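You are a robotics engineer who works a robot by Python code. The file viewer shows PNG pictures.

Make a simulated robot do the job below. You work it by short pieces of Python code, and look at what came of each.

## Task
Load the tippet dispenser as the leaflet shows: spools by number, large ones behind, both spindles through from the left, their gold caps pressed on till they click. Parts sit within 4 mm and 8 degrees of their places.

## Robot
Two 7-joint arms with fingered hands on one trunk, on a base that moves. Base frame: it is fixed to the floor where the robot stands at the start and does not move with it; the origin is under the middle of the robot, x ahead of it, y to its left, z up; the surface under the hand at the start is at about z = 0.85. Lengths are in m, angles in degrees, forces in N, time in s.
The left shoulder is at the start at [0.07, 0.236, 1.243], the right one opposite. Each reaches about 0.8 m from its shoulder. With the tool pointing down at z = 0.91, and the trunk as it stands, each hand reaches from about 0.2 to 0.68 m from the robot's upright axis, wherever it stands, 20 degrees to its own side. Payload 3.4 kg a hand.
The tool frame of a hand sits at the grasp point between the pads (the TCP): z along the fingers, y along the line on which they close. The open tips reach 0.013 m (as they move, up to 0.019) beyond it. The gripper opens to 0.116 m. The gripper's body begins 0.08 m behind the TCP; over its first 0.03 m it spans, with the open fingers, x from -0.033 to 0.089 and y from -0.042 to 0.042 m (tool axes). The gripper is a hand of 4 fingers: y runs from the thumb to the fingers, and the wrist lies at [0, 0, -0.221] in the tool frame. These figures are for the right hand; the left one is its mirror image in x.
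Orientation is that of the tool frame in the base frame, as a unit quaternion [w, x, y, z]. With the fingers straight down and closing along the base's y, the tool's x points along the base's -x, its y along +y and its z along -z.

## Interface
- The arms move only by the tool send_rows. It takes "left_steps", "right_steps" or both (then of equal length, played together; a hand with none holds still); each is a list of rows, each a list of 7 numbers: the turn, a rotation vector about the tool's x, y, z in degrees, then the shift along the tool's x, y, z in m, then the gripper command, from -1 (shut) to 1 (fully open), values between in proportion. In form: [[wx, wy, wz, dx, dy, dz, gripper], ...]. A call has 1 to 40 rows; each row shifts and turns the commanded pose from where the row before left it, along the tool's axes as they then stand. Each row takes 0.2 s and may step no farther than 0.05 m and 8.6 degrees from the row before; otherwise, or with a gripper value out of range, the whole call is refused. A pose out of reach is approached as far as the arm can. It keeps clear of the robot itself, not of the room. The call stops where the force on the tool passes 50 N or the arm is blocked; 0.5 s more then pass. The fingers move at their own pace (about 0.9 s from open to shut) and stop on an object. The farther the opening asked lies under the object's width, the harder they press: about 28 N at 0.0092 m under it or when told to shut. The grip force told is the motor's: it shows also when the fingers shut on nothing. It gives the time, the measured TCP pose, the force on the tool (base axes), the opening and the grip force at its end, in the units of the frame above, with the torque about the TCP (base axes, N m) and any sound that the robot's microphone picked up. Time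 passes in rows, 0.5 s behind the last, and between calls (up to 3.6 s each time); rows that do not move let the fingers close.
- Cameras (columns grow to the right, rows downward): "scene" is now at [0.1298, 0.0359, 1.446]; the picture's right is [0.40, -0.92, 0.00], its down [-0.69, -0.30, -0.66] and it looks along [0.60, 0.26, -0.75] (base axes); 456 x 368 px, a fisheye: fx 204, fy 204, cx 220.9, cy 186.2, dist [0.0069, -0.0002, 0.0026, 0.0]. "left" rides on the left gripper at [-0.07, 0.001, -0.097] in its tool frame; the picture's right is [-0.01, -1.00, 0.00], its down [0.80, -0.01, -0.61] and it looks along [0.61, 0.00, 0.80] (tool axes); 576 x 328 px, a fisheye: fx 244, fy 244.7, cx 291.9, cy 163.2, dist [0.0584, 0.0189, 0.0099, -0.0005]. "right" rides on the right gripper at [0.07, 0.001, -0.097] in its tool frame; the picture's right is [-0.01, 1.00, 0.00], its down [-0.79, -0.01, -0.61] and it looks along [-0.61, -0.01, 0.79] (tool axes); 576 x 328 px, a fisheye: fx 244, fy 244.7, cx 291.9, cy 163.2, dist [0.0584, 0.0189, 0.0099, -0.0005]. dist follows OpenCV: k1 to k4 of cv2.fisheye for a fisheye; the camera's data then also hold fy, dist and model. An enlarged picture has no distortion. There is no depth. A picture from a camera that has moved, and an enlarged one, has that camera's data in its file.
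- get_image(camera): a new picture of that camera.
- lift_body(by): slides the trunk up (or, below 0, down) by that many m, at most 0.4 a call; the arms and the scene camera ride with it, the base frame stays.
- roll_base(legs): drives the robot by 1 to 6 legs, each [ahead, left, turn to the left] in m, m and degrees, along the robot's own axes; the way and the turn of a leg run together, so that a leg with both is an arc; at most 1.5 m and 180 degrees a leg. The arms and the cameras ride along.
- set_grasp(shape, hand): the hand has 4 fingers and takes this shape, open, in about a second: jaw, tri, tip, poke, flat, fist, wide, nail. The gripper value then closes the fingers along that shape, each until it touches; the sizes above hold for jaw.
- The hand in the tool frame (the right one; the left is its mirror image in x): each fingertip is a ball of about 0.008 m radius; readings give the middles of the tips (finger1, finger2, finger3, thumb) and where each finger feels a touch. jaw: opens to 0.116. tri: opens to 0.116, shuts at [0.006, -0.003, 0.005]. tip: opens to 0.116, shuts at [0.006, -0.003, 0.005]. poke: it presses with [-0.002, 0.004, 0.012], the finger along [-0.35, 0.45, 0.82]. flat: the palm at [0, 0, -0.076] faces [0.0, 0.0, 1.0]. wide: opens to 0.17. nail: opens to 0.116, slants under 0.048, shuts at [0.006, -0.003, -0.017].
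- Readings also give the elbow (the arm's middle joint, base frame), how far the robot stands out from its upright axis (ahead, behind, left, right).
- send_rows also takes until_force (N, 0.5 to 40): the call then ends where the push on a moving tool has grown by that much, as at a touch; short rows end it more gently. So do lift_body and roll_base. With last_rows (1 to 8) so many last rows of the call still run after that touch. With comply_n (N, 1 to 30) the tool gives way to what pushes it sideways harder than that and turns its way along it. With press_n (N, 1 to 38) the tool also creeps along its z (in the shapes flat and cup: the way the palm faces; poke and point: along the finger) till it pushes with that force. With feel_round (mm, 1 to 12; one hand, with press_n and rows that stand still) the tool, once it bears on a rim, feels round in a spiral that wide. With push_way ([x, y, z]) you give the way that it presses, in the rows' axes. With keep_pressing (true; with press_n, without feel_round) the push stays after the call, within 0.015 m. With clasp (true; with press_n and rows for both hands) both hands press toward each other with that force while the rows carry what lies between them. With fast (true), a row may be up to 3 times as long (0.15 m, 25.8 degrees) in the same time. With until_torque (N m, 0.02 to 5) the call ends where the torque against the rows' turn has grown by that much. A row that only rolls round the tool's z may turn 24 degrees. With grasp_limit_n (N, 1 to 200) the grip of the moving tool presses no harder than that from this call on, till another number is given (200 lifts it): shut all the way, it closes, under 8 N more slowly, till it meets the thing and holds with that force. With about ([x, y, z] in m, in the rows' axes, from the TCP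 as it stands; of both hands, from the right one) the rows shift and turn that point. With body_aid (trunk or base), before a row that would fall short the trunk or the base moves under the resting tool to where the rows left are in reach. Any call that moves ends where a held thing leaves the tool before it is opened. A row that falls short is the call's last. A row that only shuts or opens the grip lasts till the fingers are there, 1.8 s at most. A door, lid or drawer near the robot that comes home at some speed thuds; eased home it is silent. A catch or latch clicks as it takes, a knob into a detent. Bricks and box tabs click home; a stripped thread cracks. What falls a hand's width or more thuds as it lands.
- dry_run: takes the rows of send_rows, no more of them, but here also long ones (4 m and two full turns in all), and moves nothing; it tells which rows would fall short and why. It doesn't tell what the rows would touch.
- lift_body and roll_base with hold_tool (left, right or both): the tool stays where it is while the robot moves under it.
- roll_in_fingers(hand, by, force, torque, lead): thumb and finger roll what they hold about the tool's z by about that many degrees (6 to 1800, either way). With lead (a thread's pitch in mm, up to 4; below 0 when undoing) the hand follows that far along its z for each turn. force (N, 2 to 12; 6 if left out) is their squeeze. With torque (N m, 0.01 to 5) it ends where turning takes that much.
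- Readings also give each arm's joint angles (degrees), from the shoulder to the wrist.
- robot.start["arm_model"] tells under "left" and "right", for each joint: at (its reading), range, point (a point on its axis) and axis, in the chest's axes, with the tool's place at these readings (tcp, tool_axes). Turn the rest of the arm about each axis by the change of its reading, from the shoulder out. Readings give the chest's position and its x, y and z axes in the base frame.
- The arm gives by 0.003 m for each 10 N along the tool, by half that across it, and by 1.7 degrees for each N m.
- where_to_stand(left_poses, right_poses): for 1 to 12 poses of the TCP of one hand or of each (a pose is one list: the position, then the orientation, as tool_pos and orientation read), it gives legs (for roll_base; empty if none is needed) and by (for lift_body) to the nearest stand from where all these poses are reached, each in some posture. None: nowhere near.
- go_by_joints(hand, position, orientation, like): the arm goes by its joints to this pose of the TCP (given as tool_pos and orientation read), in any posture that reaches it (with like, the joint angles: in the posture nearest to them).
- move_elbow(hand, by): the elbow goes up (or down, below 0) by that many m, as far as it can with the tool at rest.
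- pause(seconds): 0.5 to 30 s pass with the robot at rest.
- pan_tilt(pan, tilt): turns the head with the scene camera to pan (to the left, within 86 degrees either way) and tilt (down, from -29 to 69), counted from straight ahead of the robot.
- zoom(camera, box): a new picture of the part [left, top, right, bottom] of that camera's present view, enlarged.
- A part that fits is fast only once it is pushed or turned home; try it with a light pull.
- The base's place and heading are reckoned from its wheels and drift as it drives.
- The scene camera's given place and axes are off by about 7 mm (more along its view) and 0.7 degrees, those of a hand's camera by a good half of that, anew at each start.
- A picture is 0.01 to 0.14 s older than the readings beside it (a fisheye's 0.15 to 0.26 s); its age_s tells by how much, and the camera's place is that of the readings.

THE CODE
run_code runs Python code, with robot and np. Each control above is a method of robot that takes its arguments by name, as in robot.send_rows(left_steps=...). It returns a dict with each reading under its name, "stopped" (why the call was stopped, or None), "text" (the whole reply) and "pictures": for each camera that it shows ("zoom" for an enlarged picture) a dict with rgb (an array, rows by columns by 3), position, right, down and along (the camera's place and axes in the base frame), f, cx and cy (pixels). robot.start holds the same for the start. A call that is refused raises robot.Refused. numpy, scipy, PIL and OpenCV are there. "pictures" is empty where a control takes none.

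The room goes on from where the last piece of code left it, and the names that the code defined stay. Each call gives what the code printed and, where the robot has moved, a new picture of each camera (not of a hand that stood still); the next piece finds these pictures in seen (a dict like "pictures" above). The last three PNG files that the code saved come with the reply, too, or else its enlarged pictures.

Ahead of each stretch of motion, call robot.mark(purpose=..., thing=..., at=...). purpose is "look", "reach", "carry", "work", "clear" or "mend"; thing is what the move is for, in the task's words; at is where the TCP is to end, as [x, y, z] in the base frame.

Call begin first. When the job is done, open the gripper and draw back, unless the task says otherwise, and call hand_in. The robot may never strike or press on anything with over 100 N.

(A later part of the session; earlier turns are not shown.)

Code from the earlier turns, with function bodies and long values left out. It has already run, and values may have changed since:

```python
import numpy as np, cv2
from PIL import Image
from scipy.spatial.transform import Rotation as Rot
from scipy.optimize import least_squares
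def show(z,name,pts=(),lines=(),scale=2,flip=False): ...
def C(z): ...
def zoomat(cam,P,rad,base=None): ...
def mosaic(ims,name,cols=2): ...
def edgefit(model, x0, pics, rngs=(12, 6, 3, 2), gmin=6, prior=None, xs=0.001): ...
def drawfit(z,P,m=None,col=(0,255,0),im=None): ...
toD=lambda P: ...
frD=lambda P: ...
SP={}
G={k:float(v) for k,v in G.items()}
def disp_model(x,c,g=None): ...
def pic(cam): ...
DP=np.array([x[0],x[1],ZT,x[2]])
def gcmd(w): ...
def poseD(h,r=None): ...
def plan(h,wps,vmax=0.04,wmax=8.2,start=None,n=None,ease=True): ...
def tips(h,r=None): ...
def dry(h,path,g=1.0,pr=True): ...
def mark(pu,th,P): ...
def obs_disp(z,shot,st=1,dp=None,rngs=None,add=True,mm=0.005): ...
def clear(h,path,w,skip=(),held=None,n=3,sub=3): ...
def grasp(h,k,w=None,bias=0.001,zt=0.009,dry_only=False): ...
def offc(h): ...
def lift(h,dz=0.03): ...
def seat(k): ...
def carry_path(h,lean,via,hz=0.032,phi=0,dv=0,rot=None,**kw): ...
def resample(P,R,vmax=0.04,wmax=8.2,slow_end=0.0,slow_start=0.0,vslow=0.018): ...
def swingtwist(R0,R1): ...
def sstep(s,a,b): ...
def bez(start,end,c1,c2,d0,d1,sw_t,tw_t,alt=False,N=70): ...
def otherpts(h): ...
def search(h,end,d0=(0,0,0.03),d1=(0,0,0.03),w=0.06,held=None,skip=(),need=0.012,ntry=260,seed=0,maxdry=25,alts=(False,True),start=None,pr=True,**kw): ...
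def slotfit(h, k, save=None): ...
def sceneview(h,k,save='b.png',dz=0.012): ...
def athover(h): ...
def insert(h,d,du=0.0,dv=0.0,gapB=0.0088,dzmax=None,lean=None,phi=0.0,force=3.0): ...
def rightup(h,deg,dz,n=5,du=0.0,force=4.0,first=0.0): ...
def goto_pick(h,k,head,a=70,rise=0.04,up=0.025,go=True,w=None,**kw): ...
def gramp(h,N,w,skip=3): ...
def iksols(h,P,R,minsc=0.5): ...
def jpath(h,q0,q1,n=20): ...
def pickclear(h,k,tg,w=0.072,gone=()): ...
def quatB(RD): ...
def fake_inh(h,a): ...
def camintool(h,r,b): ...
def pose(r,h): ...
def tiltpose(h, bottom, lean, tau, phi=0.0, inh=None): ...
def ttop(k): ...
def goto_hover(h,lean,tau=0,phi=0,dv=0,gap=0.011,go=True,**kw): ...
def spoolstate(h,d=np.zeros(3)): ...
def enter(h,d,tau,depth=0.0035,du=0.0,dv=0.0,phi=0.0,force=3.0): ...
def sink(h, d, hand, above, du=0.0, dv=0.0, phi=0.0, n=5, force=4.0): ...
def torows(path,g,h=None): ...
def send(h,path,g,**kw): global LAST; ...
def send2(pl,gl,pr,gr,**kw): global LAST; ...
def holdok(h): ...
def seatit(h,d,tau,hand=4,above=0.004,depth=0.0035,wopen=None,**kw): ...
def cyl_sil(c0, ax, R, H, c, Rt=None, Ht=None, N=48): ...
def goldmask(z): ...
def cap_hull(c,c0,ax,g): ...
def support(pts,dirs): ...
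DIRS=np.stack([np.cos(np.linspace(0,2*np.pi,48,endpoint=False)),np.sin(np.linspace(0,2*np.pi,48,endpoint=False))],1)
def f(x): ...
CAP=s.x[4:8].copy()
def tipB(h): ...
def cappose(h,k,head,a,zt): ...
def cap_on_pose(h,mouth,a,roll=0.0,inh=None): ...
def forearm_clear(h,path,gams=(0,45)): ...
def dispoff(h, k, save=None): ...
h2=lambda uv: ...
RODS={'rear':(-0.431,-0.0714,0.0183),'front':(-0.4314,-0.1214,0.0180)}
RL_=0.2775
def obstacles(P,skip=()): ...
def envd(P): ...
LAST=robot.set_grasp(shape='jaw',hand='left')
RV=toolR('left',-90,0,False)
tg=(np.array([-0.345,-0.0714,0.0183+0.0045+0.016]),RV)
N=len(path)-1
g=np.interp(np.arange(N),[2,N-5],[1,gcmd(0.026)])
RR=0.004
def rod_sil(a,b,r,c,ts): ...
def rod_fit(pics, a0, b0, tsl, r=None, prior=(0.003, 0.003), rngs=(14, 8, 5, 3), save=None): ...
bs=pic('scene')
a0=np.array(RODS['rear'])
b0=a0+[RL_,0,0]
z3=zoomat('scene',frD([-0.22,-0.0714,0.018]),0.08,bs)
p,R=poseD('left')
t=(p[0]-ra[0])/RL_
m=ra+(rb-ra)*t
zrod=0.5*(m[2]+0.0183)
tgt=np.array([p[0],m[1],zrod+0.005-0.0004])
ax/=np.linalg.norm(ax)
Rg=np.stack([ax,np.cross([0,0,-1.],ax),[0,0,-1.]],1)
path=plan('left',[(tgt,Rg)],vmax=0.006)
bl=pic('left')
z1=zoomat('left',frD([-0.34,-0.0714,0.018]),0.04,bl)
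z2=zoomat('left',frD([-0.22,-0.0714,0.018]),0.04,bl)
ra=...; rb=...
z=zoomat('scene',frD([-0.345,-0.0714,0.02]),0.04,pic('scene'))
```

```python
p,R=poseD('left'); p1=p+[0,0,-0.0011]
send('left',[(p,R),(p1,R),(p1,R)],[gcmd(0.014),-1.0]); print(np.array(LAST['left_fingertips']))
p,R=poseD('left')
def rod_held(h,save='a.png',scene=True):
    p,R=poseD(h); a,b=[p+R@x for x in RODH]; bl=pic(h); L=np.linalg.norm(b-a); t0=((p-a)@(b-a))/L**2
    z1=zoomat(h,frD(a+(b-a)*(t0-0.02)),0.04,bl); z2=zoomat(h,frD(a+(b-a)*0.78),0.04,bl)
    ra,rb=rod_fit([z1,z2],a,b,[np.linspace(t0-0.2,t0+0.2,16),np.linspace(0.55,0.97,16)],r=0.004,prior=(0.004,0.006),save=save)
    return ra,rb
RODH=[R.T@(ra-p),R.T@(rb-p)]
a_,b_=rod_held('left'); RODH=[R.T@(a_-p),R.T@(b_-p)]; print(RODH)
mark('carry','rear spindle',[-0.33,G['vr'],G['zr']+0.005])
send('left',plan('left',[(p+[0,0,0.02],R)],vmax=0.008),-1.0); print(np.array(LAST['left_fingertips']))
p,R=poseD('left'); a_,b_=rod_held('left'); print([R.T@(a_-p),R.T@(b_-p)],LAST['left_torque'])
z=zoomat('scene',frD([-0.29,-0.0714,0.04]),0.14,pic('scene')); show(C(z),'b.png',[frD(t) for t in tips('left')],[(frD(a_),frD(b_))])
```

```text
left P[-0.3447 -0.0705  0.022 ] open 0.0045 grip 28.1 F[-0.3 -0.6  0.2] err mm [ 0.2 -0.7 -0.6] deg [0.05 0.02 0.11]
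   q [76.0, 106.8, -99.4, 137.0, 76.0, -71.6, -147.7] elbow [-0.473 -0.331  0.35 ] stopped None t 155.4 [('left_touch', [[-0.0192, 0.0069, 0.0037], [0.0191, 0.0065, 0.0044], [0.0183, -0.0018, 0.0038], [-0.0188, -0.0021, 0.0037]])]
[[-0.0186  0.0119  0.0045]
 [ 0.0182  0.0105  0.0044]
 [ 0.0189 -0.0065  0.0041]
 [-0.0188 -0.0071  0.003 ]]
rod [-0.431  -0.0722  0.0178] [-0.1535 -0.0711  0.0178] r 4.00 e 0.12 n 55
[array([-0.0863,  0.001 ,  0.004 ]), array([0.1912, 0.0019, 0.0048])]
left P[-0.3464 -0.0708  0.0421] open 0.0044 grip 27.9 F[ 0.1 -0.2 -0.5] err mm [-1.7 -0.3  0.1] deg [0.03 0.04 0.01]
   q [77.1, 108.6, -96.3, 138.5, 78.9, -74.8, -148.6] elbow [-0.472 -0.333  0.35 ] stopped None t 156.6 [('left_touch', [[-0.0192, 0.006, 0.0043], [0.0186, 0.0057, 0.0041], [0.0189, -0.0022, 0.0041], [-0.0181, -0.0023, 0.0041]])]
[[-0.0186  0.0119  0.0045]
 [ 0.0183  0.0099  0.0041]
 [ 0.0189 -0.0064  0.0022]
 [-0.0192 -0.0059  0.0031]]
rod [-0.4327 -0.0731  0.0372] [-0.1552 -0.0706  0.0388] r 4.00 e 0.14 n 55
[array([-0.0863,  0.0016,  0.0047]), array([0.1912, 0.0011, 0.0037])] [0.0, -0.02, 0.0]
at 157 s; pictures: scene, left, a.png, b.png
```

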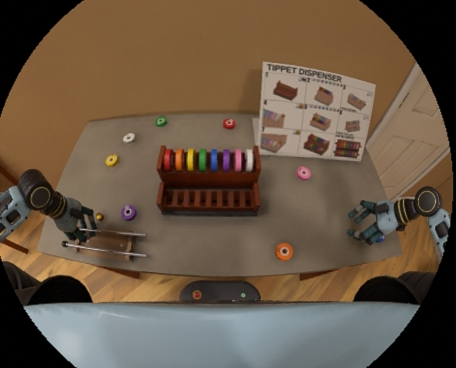

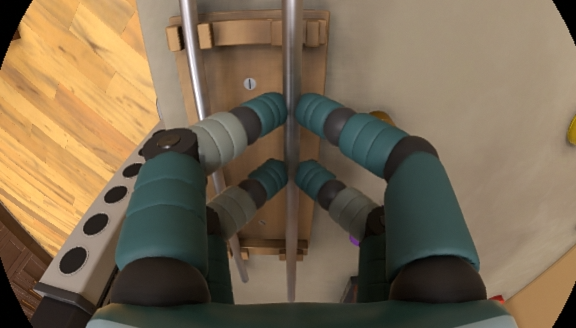

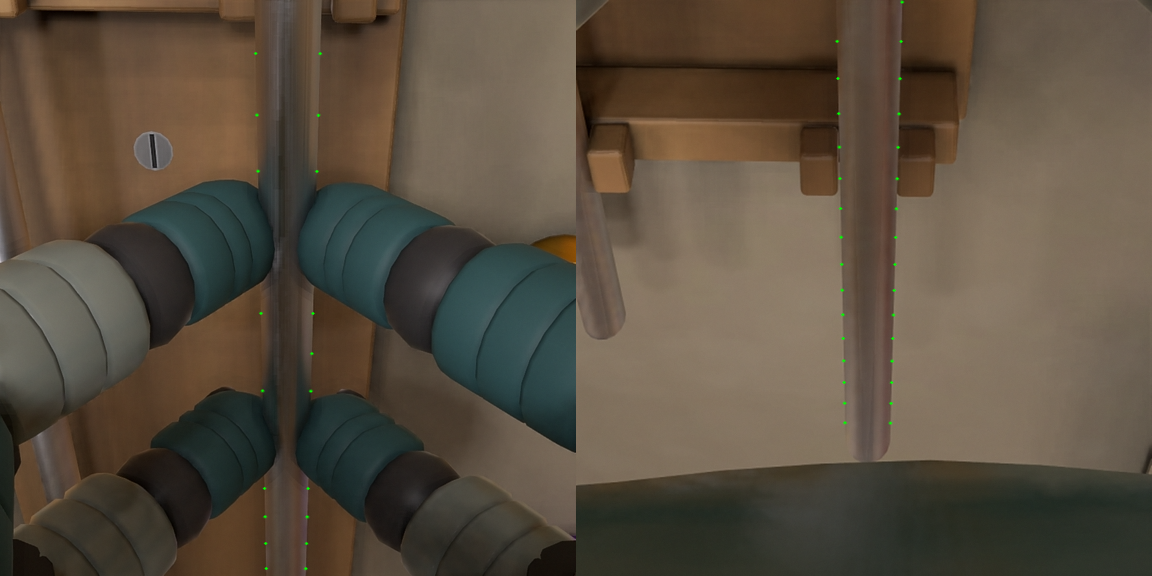

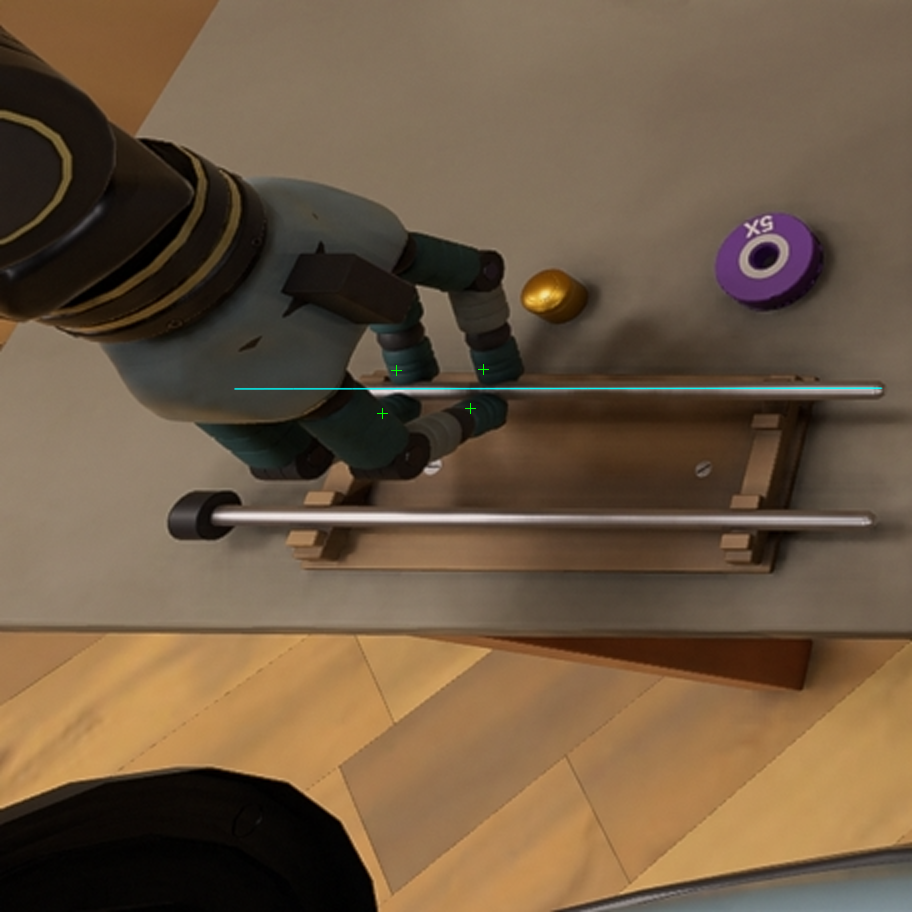

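```python
del RODS['rear']
RODH=[(RODH[0]+R.T@(a_-p))/2,(RODH[1]+R.T@(b_-p))/2]
def rodpose(tip,dirn=(1,0,0),Rref=None):
    Rref=RV if Rref is None else Rref; a,b=RODH; d=(b-a)/np.linalg.norm(b-a); dirn=np.array(dirn,float)/np.linalg.norm(dirn)
    w=np.cross(Rref@d,dirn); R=Rot.from_rotvec(w).as_matrix()@Rref
    return np.array(tip)-R@b,R
tg=rodpose([-G['L']-0.011,G['vr'],G['zr']]); p,R=poseD('left')
path=plan('left',[(np.array([p[0]-0.003,-0.03,0.07]),R),(np.array([p[0]-0.003,0.085,0.103]),tg[1]),tg],vmax=0.03)
print(tg[0],clear('left',path,0.005))
if dry('left',path):
    send('left',path,-1.0); print(np.array(LAST['left_fingertips']))
    p,R=poseD('left'); a_,b_=rod_held('left'); print([R.T@(a_-p),R.T@(b_-p)])
    bl=pic('left'); z=zoomat('left',frD([-0.135,0.09,0.055]),0.075,bl); o=obs_disp(z,'x',add=False); print(o[:3]); Image.fromarray(o[3]).resize((1000,1000),Image.BICUBIC).save('c.png')
    z=zoomat('scene',frD([-0.14,G['vr'],G['zr']]),0.04,pic('scene')); P,T,m=disp_model(DP,C(z)); z2=dict(z,rgb=drawfit(z,P,m)); show(C(z2),'b.png',[frD([-G['L'],G['vr'],G['zr']]),frD(b_)],[(frD(a_),frD(b_))])
```

```text
[-0.3337  0.1184  0.1039] [(15.8, 'rest', 'row 1', 'pt 0'), (23.5, 'capL', 'row 1', 'pt 20'), (33.3, 'table', 'row 1', 'pt 0')]
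dry left 9 rows: every row is in reach
left P[-0.3303  0.1192  0.1044] open 0.0044 grip 28.3 F[ 0.3  0.  -0.3] err mm [3.5 0.8 0.5] deg [-0.33  0.19 -0.22]
   q [87.6, 71.3, -90.0, 100.8, 88.7, -88.0, -150.8] elbow [-0.45  -0.162  0.341] stopped None t 158.9 [('left_touch', [[-0.0188, 0.006, 0.0048], [0.0198, 0.0064, 0.0042], [0.0199, -0.0016, 0.004], [-0.0196, -0.0026, 0.0031]])]
[[-0.0186  0.0119  0.0045]
 [ 0.0183  0.0099  0.0041]
 [ 0.0189 -0.0069  0.0045]
 [-0.0192 -0.0059  0.0031]]
rod [-0.4166  0.1176  0.1004] [-0.1391  0.118   0.1001] r 4.00 e 0.19 n 52
[array([-0.0863,  0.0018,  0.0044]), array([0.1912, 0.0005, 0.0036])]
(array([-0.002 ,  0.0023,  0.0006,  0.0001, -0.0003, -0.    ]), np.float64(0.19227125584816276), 40)
at 159 s; pictures: scene, left, a.png, c.png, b.png
```

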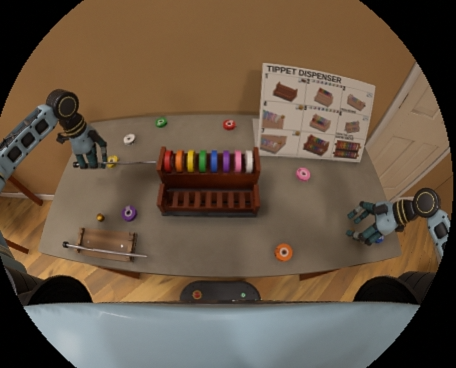

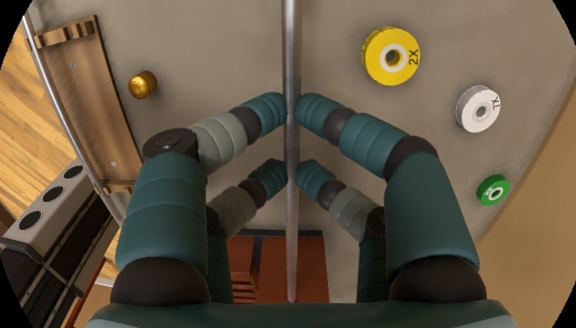

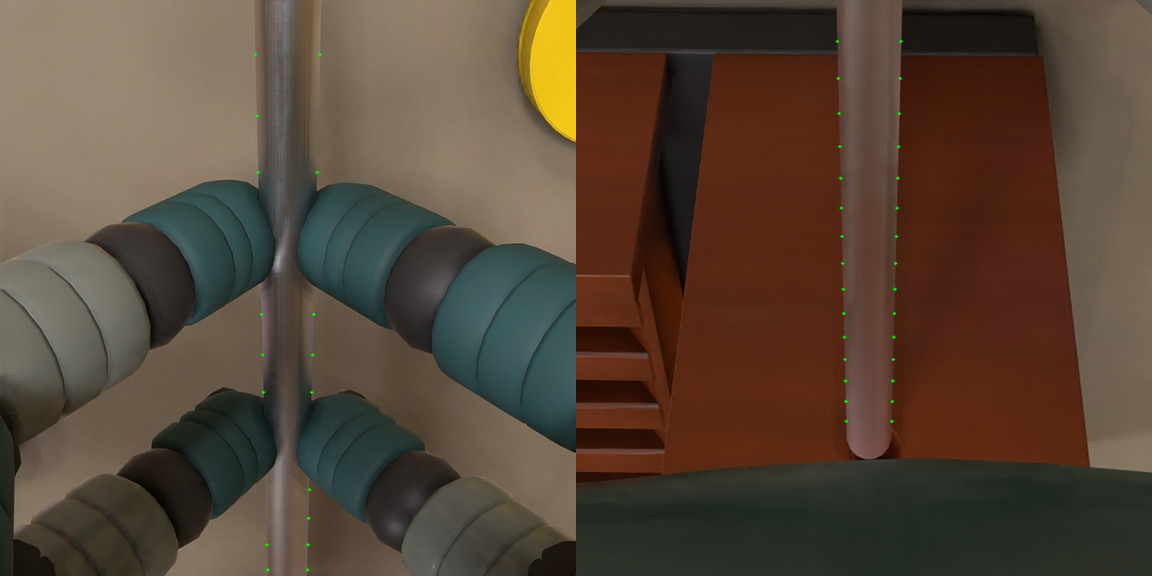

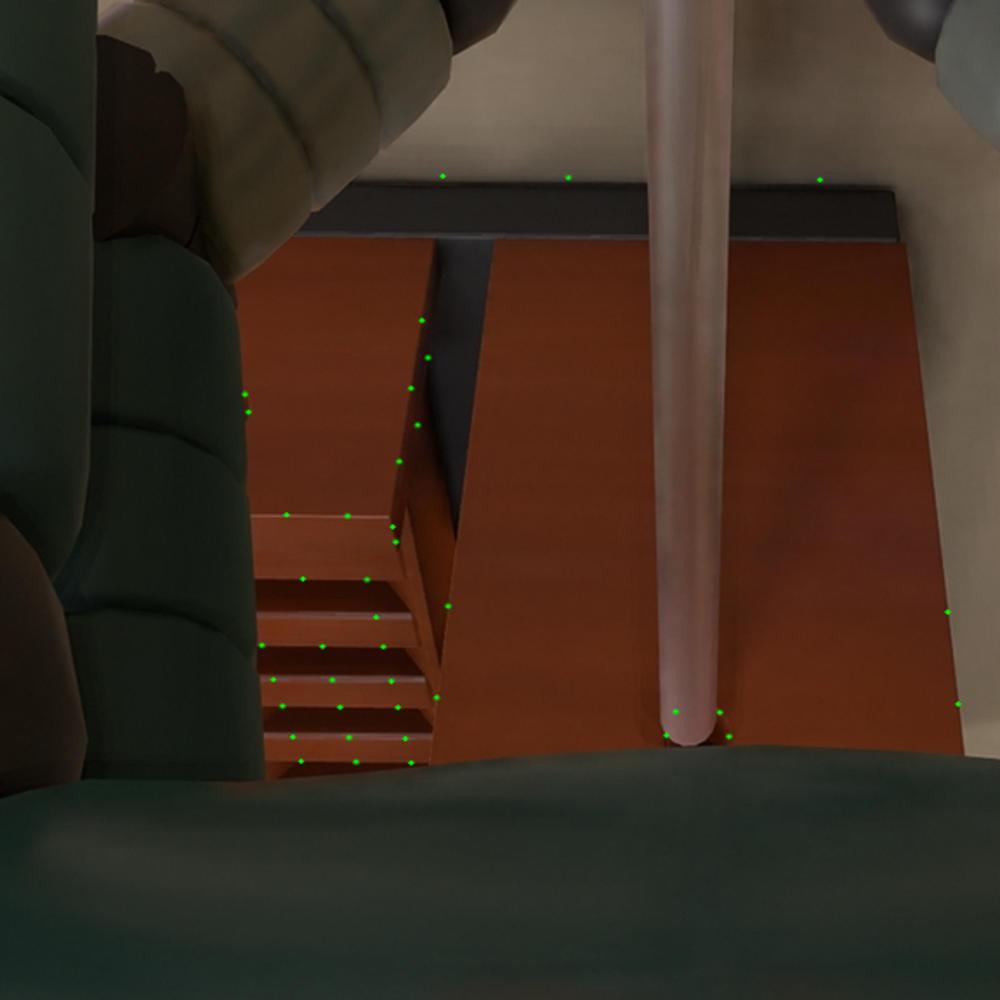

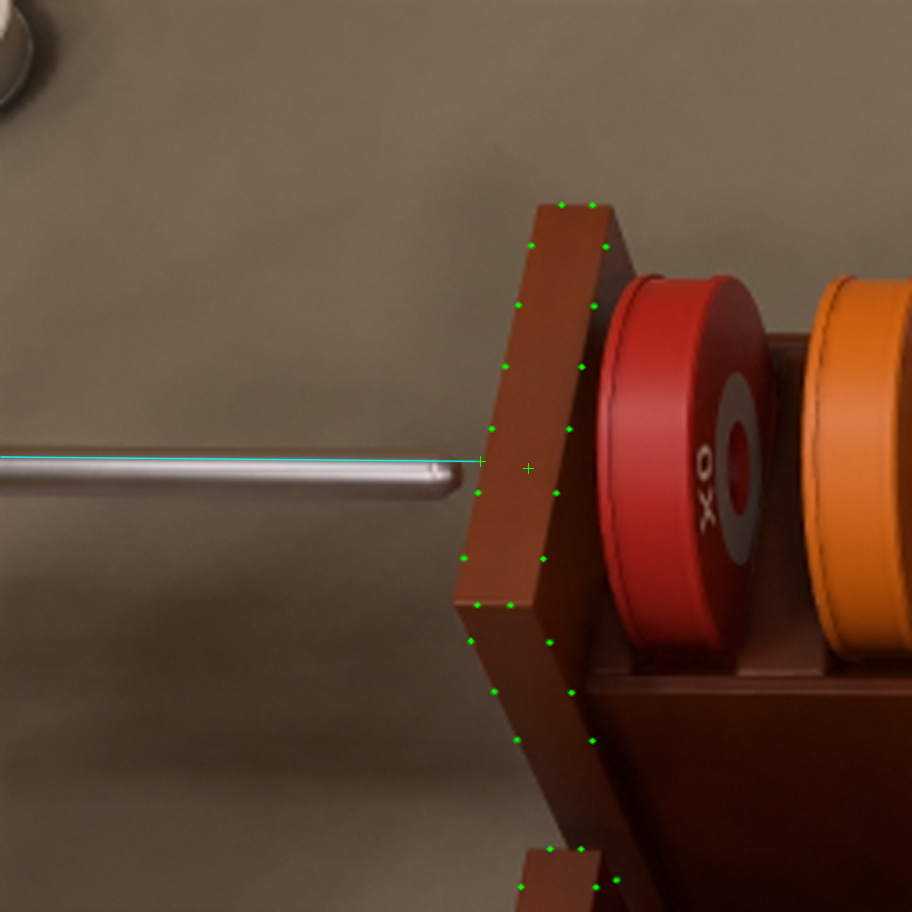

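```python
mark('work','rear spindle',[-0.165,G['vr'],0.104])
p,R=poseD('left'); p1=p+[0.003,0.0013,-0.0005]
path=[(p,R),(p1,R)]+[(p1+[0.004*i,0,0],R) for i in range(1,10)]
send('left',path,-1.0,until_force=5.0)
def scenerod(u,v,z,rad=0.05,name='b.png'):
    zz=zoomat('scene',frD([u,v,z]),rad,pic('scene')); zz['rgb']=np.clip((zz['rgb']/255.)**0.75*255,0,255).astype(np.uint8); show(C(zz),name,[],[(frD([-0.3,v,z]),frD([-0.16,v,z])),(frD([0.15,v,z]),frD([0.2,v,z]))])
scenerod(-0.13,G['vr'],G['zr'])
```

```text
left P[-0.2933  0.1213  0.1039] open 0.0041 grip 28.3 F[-0.5  0.3 -0.1] err mm [-2.1  0.9  0. ] deg [ 0.18  0.17 -0.16]
   q [87.0, 67.3, -89.4, 103.3, 88.2, -88.3, -144.4] elbow [-0.441 -0.143  0.338] stopped None t 161.5 [('left_touch', [[-0.0188, 0.0065, 0.0039], [0.019, 0.006, 0.0037], [0.0186, -0.0012, 0.0033], [-0.0193, -0.0023, 0.0041]])]
at 162 s; pictures: scene, left, b.png
```

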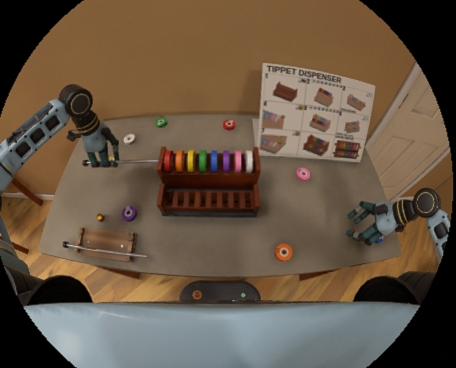

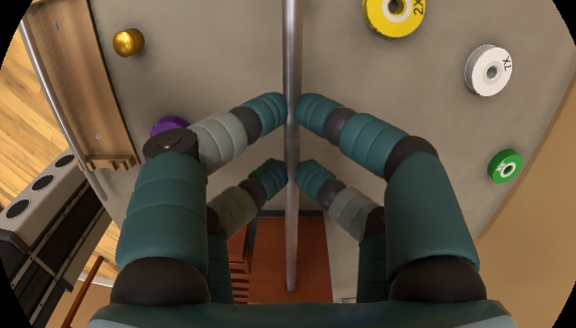

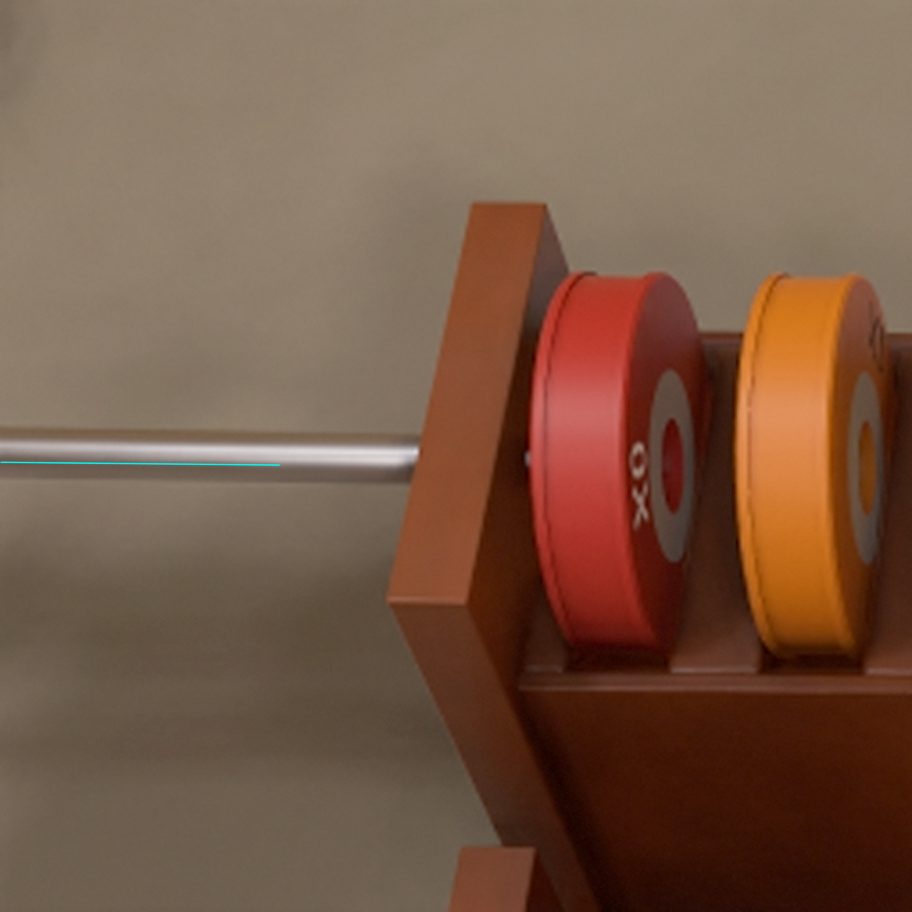

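```python
p,R=poseD('left'); n_=16
path=[(p,R)]+[(p+np.array([0.128,-0.0004,-0.0003])*i/n_,R) for i in range(1,n_+1)]
send('left',path,-1.0,until_force=6.0); print(LAST['left_torque'])
scenerod(-0.04,G['vr'],G['zr'],0.13)
```

```text
left P[-0.1643  0.1216  0.1029] open 0.0040 grip 27.8 F[-2.5 -0.1 -4.7] err mm [ 1.   0.7 -0.7] deg [ 0.02 -0.32  0.06]
   q [88.0, 50.5, -90.3, 105.6, 88.2, -88.5, -125.3] elbow [-0.395 -0.08   0.337] stopped None t 167.2 [('left_touch', [[-0.0187, 0.0057, 0.0037], [0.0187, 0.0058, 0.0045], [0.0189, -0.0021, 0.0034], [-0.0187, -0.0023, 0.0036]])]
[0.1, 0.04, -0.06]
at 167 s; pictures: scene, left, b.png
```

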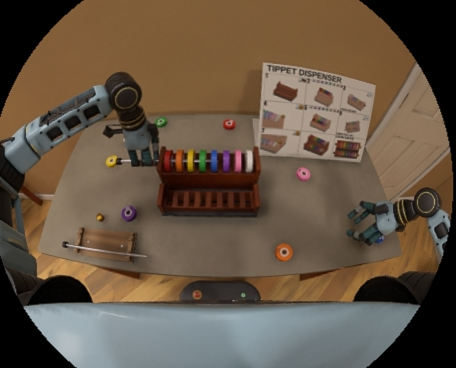

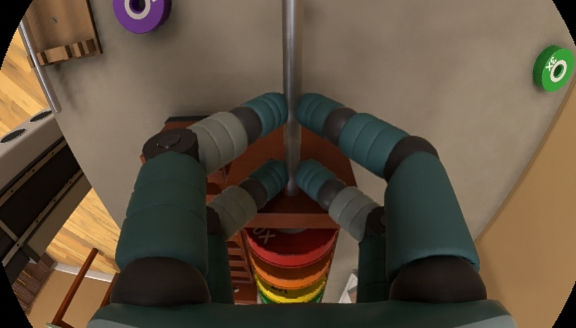

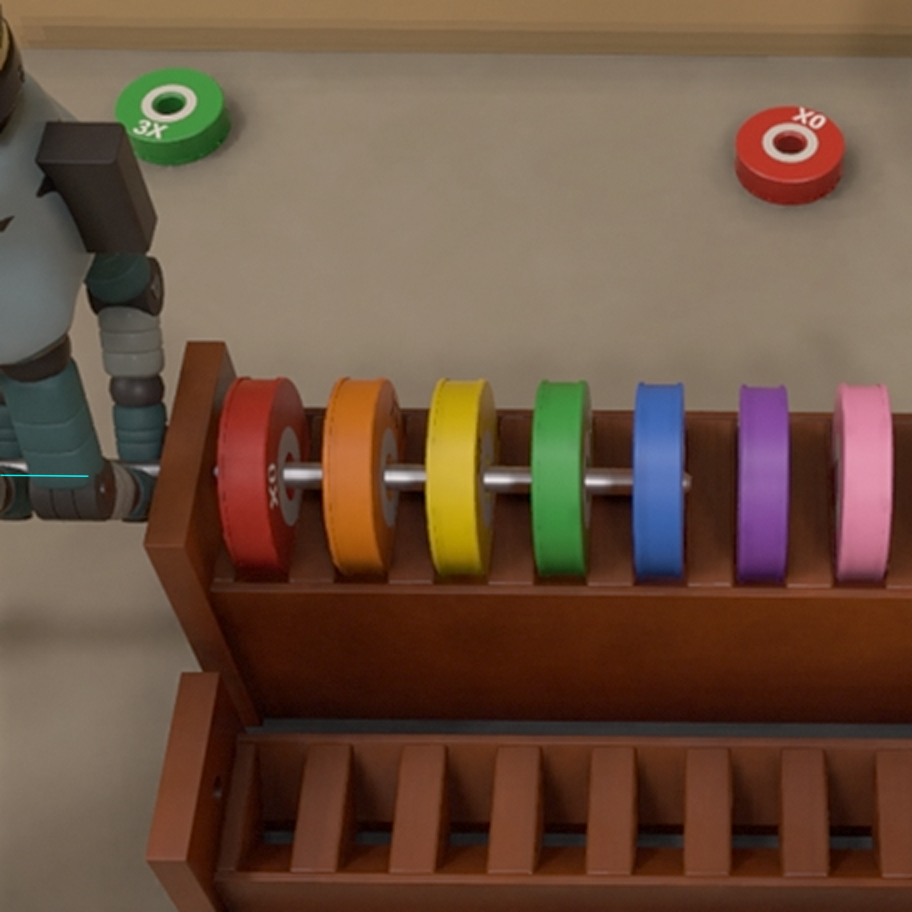

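```python
p,R=poseD('left'); p0=p+[0,-0.0003,-0.0008]; pb=p0+[-0.134,0,0]
path=[(p,R),(p0,R),(p0,R)]+plan('left',[(pb,R)],vmax=0.035,start=(p0,R))[1:]+[(pb,R)]
g=[gcmd(0.02)]+[gcmd(0.036)]*(len(path)-2)
path=[(p,R),(p,R)]+path[1:]; g=[gcmd(0.02)]+g
send('left',path[:-1],g[:-1])
z=zoomat('scene',frD([-0.26,G['vr'],G['zr']]),0.06,pic('scene')); show(C(z),'b.png',[frD(t) for t in tips('left')])
print(tips('left'))
```

```text
left P[-0.2978  0.1197  0.1035] open 0.0354 grip 0.2 F[-0.4 -0.7 -0.6] err mm [ 0.6 -1.7  1.4] deg [ 0.01 -0.1   0.11]
   q [88.0, 68.4, -90.3, 103.3, 88.9, -88.0, -145.5] elbow [-0.442 -0.15   0.338] stopped None t 170.6 []
[[-0.3175  0.0932  0.0993]
 [-0.2788  0.0939  0.0982]
 [-0.2786  0.1457  0.0984]
 [-0.3167  0.1452  0.0984]]
at 171 s; pictures: scene, left, b.png
```

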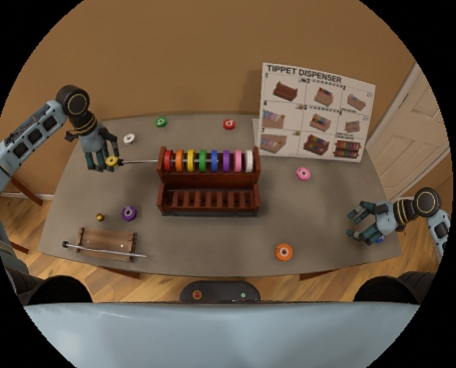

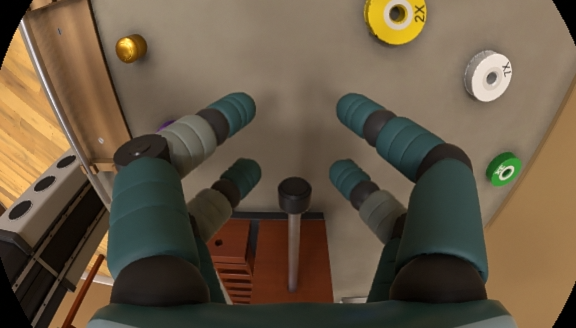

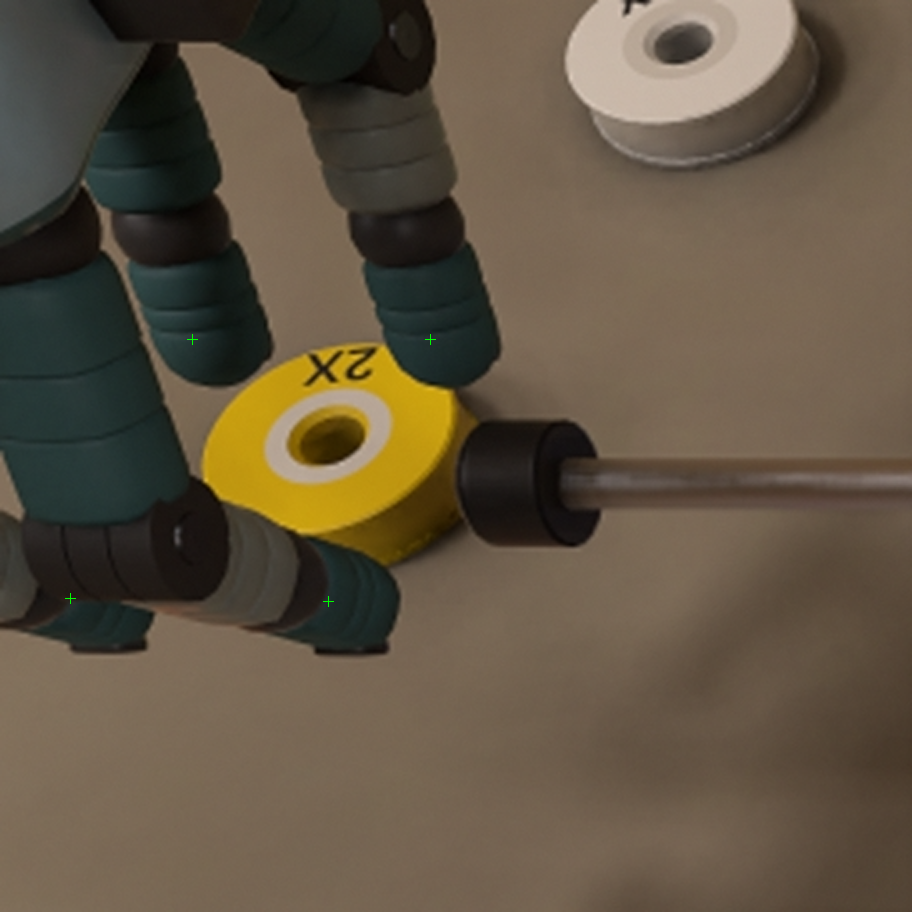

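```python
p,R=poseD('left'); p0=p+[0,0,-0.0015]
send('left',[(p,R),(p0,R),(p0,R)],[gcmd(0.012),-1.0])
p,R=poseD('left'); n_=14
path=[(p,R)]+[(p+np.array([0.098,0,0.0007])*i/n_,R) for i in range(1,n_+1)]
send('left',path,-1.0,until_force=6.0)
scenerod(0.0,G['vr'],G['zr'],0.17)
z=zoomat('scene',frD([0.11,G['vr'],G['zr']]),0.04,pic('scene')); show(z,'a.png')
```

```text
left P[-0.2981  0.1195  0.1019] open 0.0001 grip 27.9 F[ 0.6 -0.3  0.2] err mm [-0.3 -0.1 -0.1] deg [ 0.03 -0.01 -0.04]
   q [87.7, 68.6, -90.4, 103.5, 88.7, -87.6, -145.5] elbow [-0.443 -0.149  0.336] stopped None t 173.4 []
left P[-0.2002  0.1186  0.1012] open 0.0001 grip 28.0 F[-0.3 -0.6 -0.3] err mm [-0.1 -1.  -1.5] deg [-0.01  0.06 -0.07]
   q [87.7, 56.2, -90.6, 106.5, 88.1, -87.8, -130.0] elbow [-0.414 -0.102  0.338] stopped None t 177.9 []
at 178 s; pictures: scene, left, b.png, a.png
```

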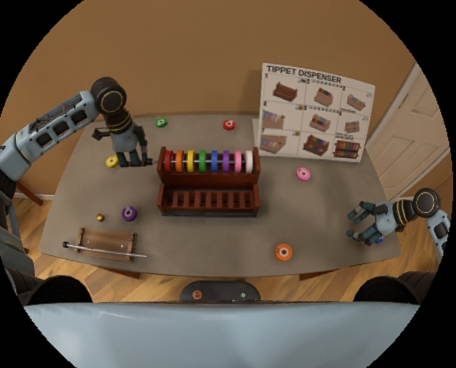

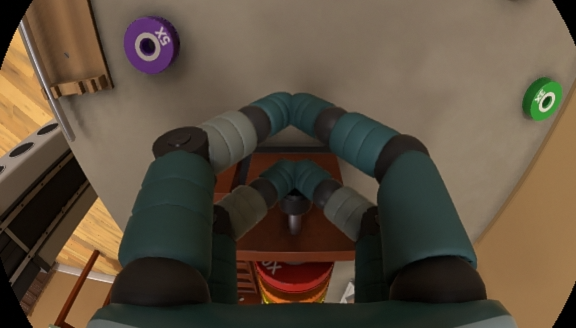

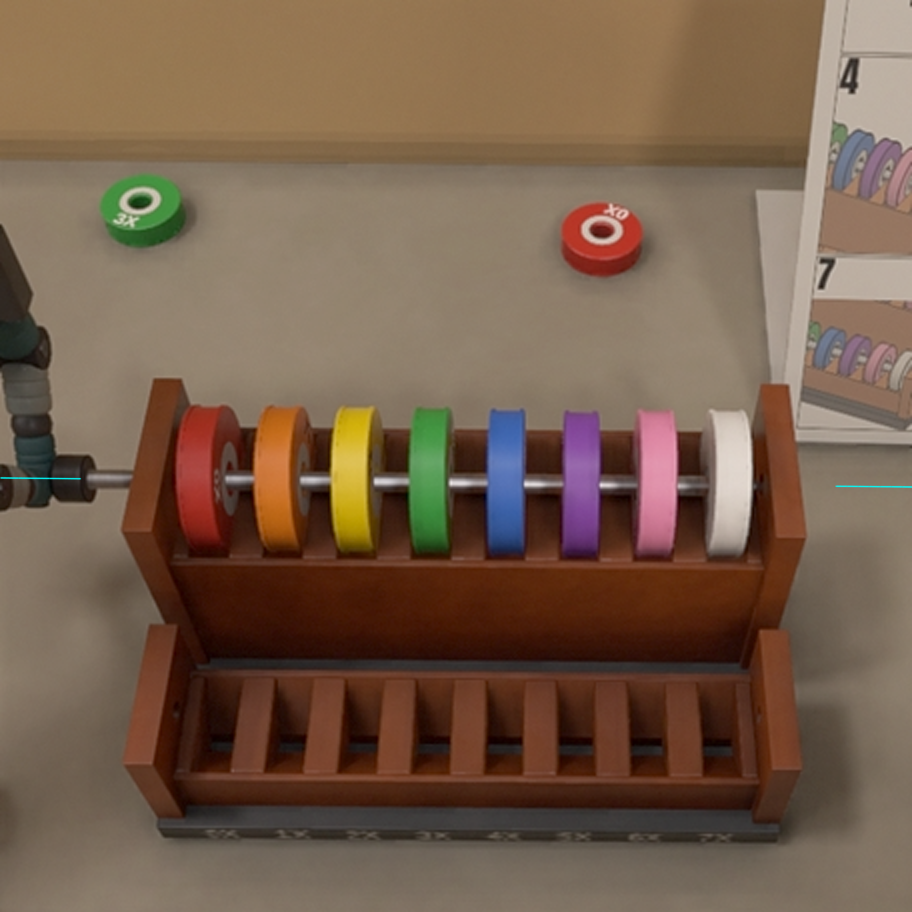

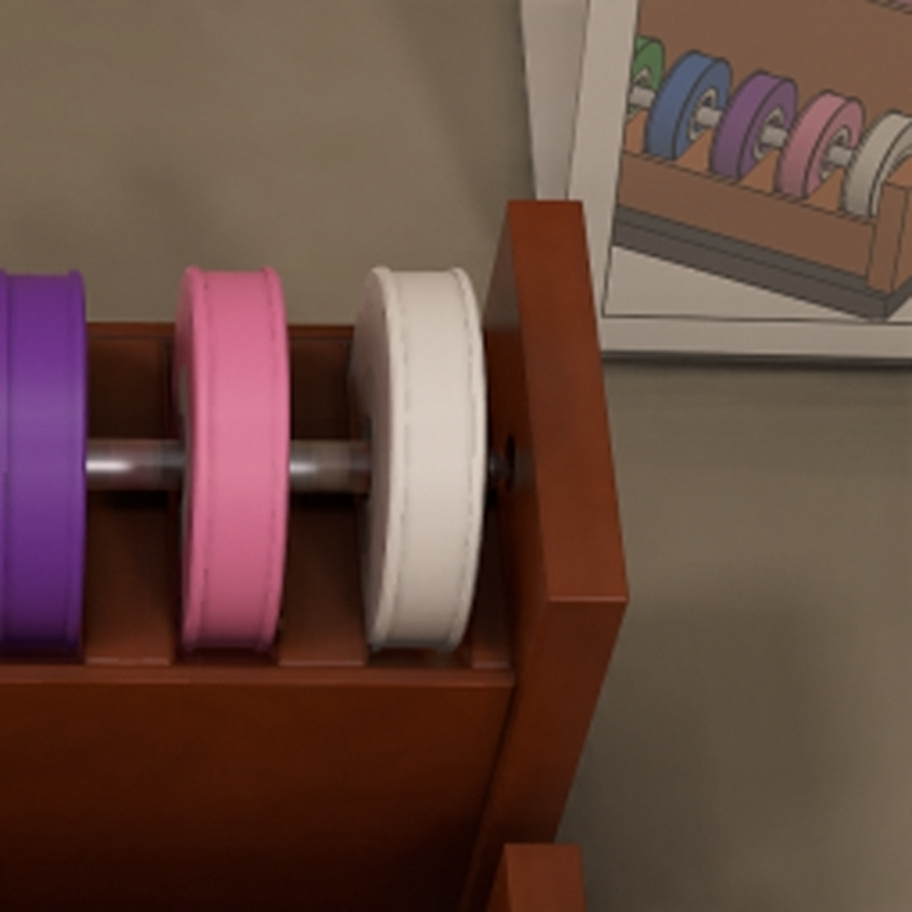

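```python
import inspect
h='left'; p,R=poseD(h); print(p, tips(h))
mark('work','rear spindle',p+[0.03,0,0])
path=[(p+np.array([0.004*i,0,0]),R) for i in range(0,9)]
send(h,path,-1.0,until_force=7)
print(tips(h))
z=zoomat('scene',frD([0.15,G['vr'],G['zr']]),0.05,pic('scene')); show(C(z),'a.png',[frD([G['L'],G['vr'],G['zr']]),frD([G['L']+0.0145,G['vr'],G['zr']])])
z=zoomat('scene',frD([-0.14,G['vr'],G['zr']]),0.05,pic('scene')); show(C(z),'b.png',[frD([-G['L'],G['vr'],G['zr']])])
```

```text
[-0.2002  0.1186  0.1012] [[-0.2191  0.1124  0.0971]
 [-0.1814  0.114   0.0971]
 [-0.1816  0.1234  0.0971]
 [-0.2186  0.1211  0.0975]]
left P[-0.1751  0.1188  0.1016] open 0.0001 grip 28.2 F[-3.8  0.9 -0.8] err mm [-6.9  0.2  0.5] deg [-0.07  0.04  0.06]
   q [87.2, 52.2, -90.1, 106.1, 87.8, -88.3, -126.4] elbow [-0.401 -0.088  0.337] stopped stopped in row 8 (left hand): the force on the tool changed by as much as was asked; the commanded pose now lies on the row's line, as far along as the tool got t 180.4 []
[[-0.194   0.1126  0.0975]
 [-0.1563  0.1142  0.0975]
 [-0.1565  0.1236  0.0976]
 [-0.1935  0.1213  0.0979]]
at 180 s; pictures: scene, left, a.png, b.png
```

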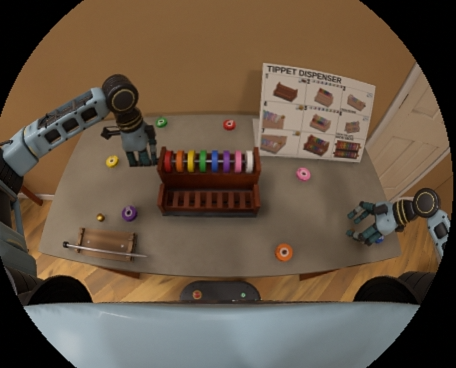

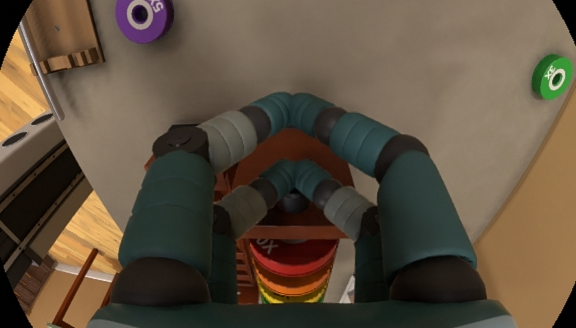

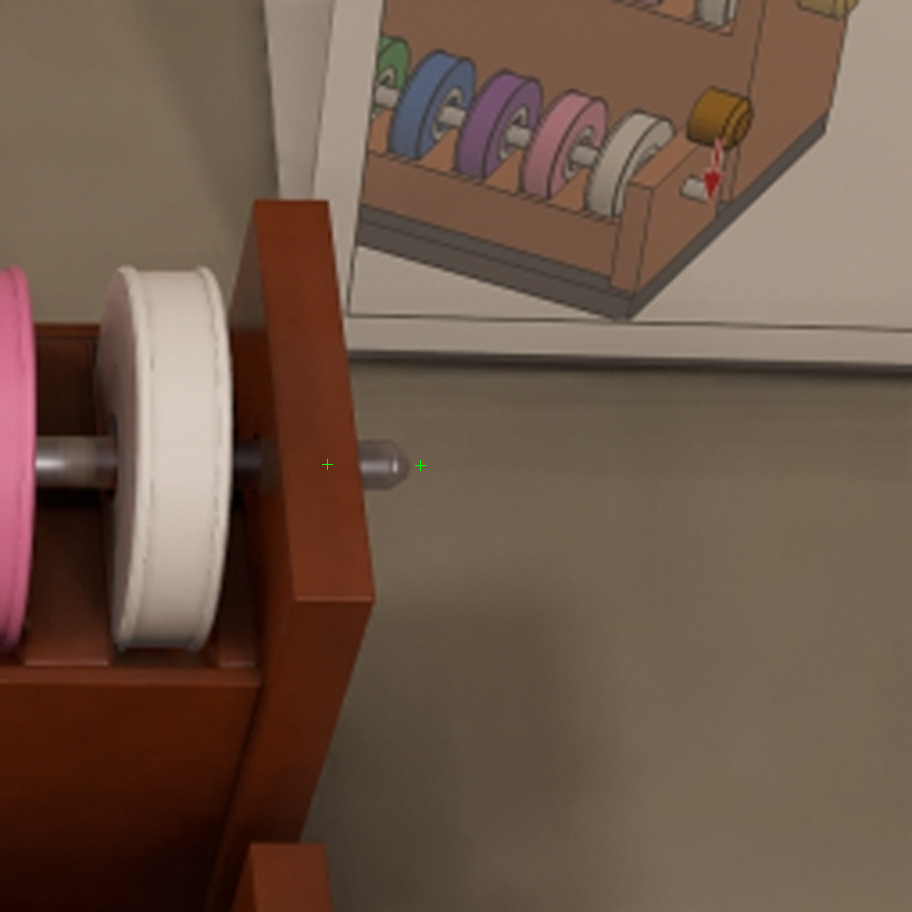

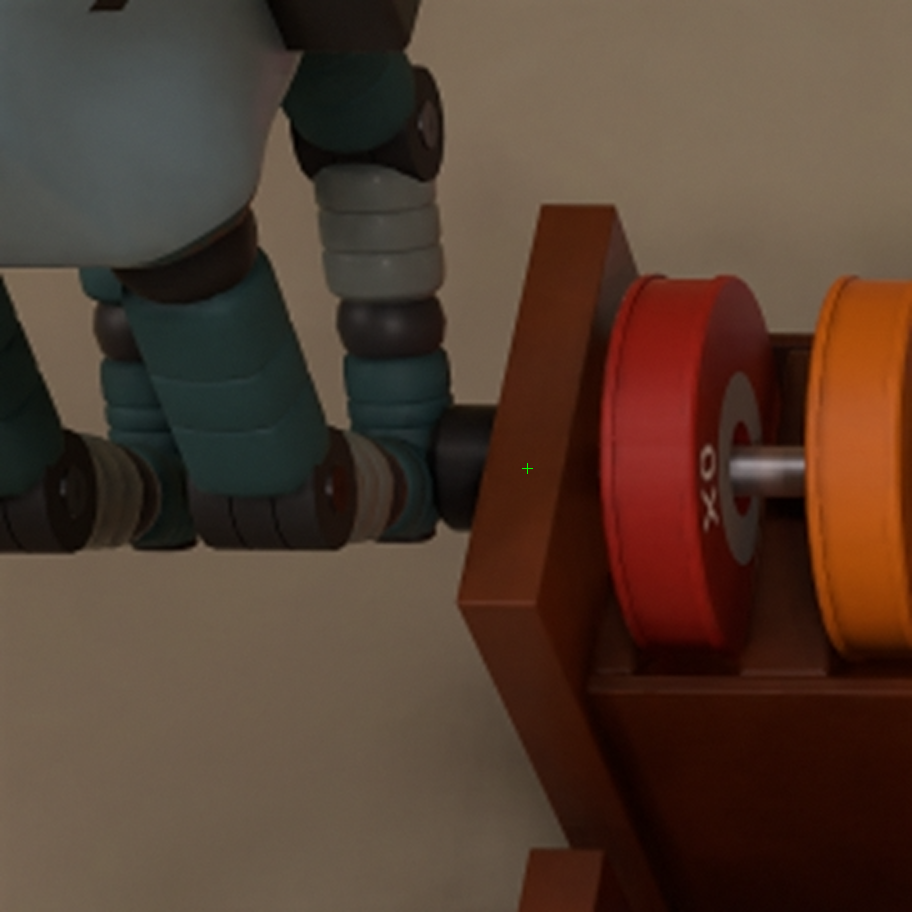

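```python
b=pic('right'); z=zoomat('right',frD(np.r_[SP['capR'][:2],0.009]),0.025,b); c=C(z)
pts=goldmask(z); S_=support(pts,DIRS)
def resid(x): return support(cap_hull(c,frD([x[0],x[1],x[2]]),[0,0,1.],CAP),DIRS)-S_
o=least_squares(lambda x:resid([x[0],x[1],0]),SP['capR'][:2],x_scale=0.001,loss='soft_l1'); print(o.x,np.abs(o.fun).mean())
o2=least_squares(resid,np.r_[SP['capR'][:2],0],x_scale=0.001,loss='soft_l1'); print(o2.x,np.abs(o2.fun).mean())
im=z['rgb'].copy()
for q in cap_hull(c,frD([o.x[0],o.x[1],0]),[0,0,1.],CAP): cv2.circle(im,tuple(int(round(t)) for t in q),1,(0,255,0),-1)
Image.fromarray(im).resize((900,900)).save('a.png'); Image.fromarray(b['rgb']).resize((1152,656)).save('b.png')
print(poseD('right'),tips('right'))
zs=zoomat('scene',frD([0,0.08,0.06]),0.17,pic('scene')); x,e,n,im=obs_disp(zs,'x',add=False); print(x,e,n); Image.fromarray(im).save('c.png')
```

```text
[ 0.4275 -0.0643] 7.788601474572346
[ 0.4307 -0.0658  0.0043] 5.56277987485984
(array([ 0.4071, -0.0601,  0.053 ]), array([[ 0.8524, -0.3438, -0.3941],
       [-0.3113, -0.939 ,  0.1459],
       [-0.4202, -0.0017, -0.9074]])) [[ 0.4127 -0.0886  0.041 ]
 [ 0.3808 -0.0778  0.057 ]
 [ 0.3986 -0.0296  0.0571]
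 [ 0.4308 -0.0413  0.0413]]
[ 0.0002  0.0003  0.0001  0.0003 -0.0003 -0.0002] 0.23197782703949937 168
at 180 s; pictures: a.png, b.png, c.png
```

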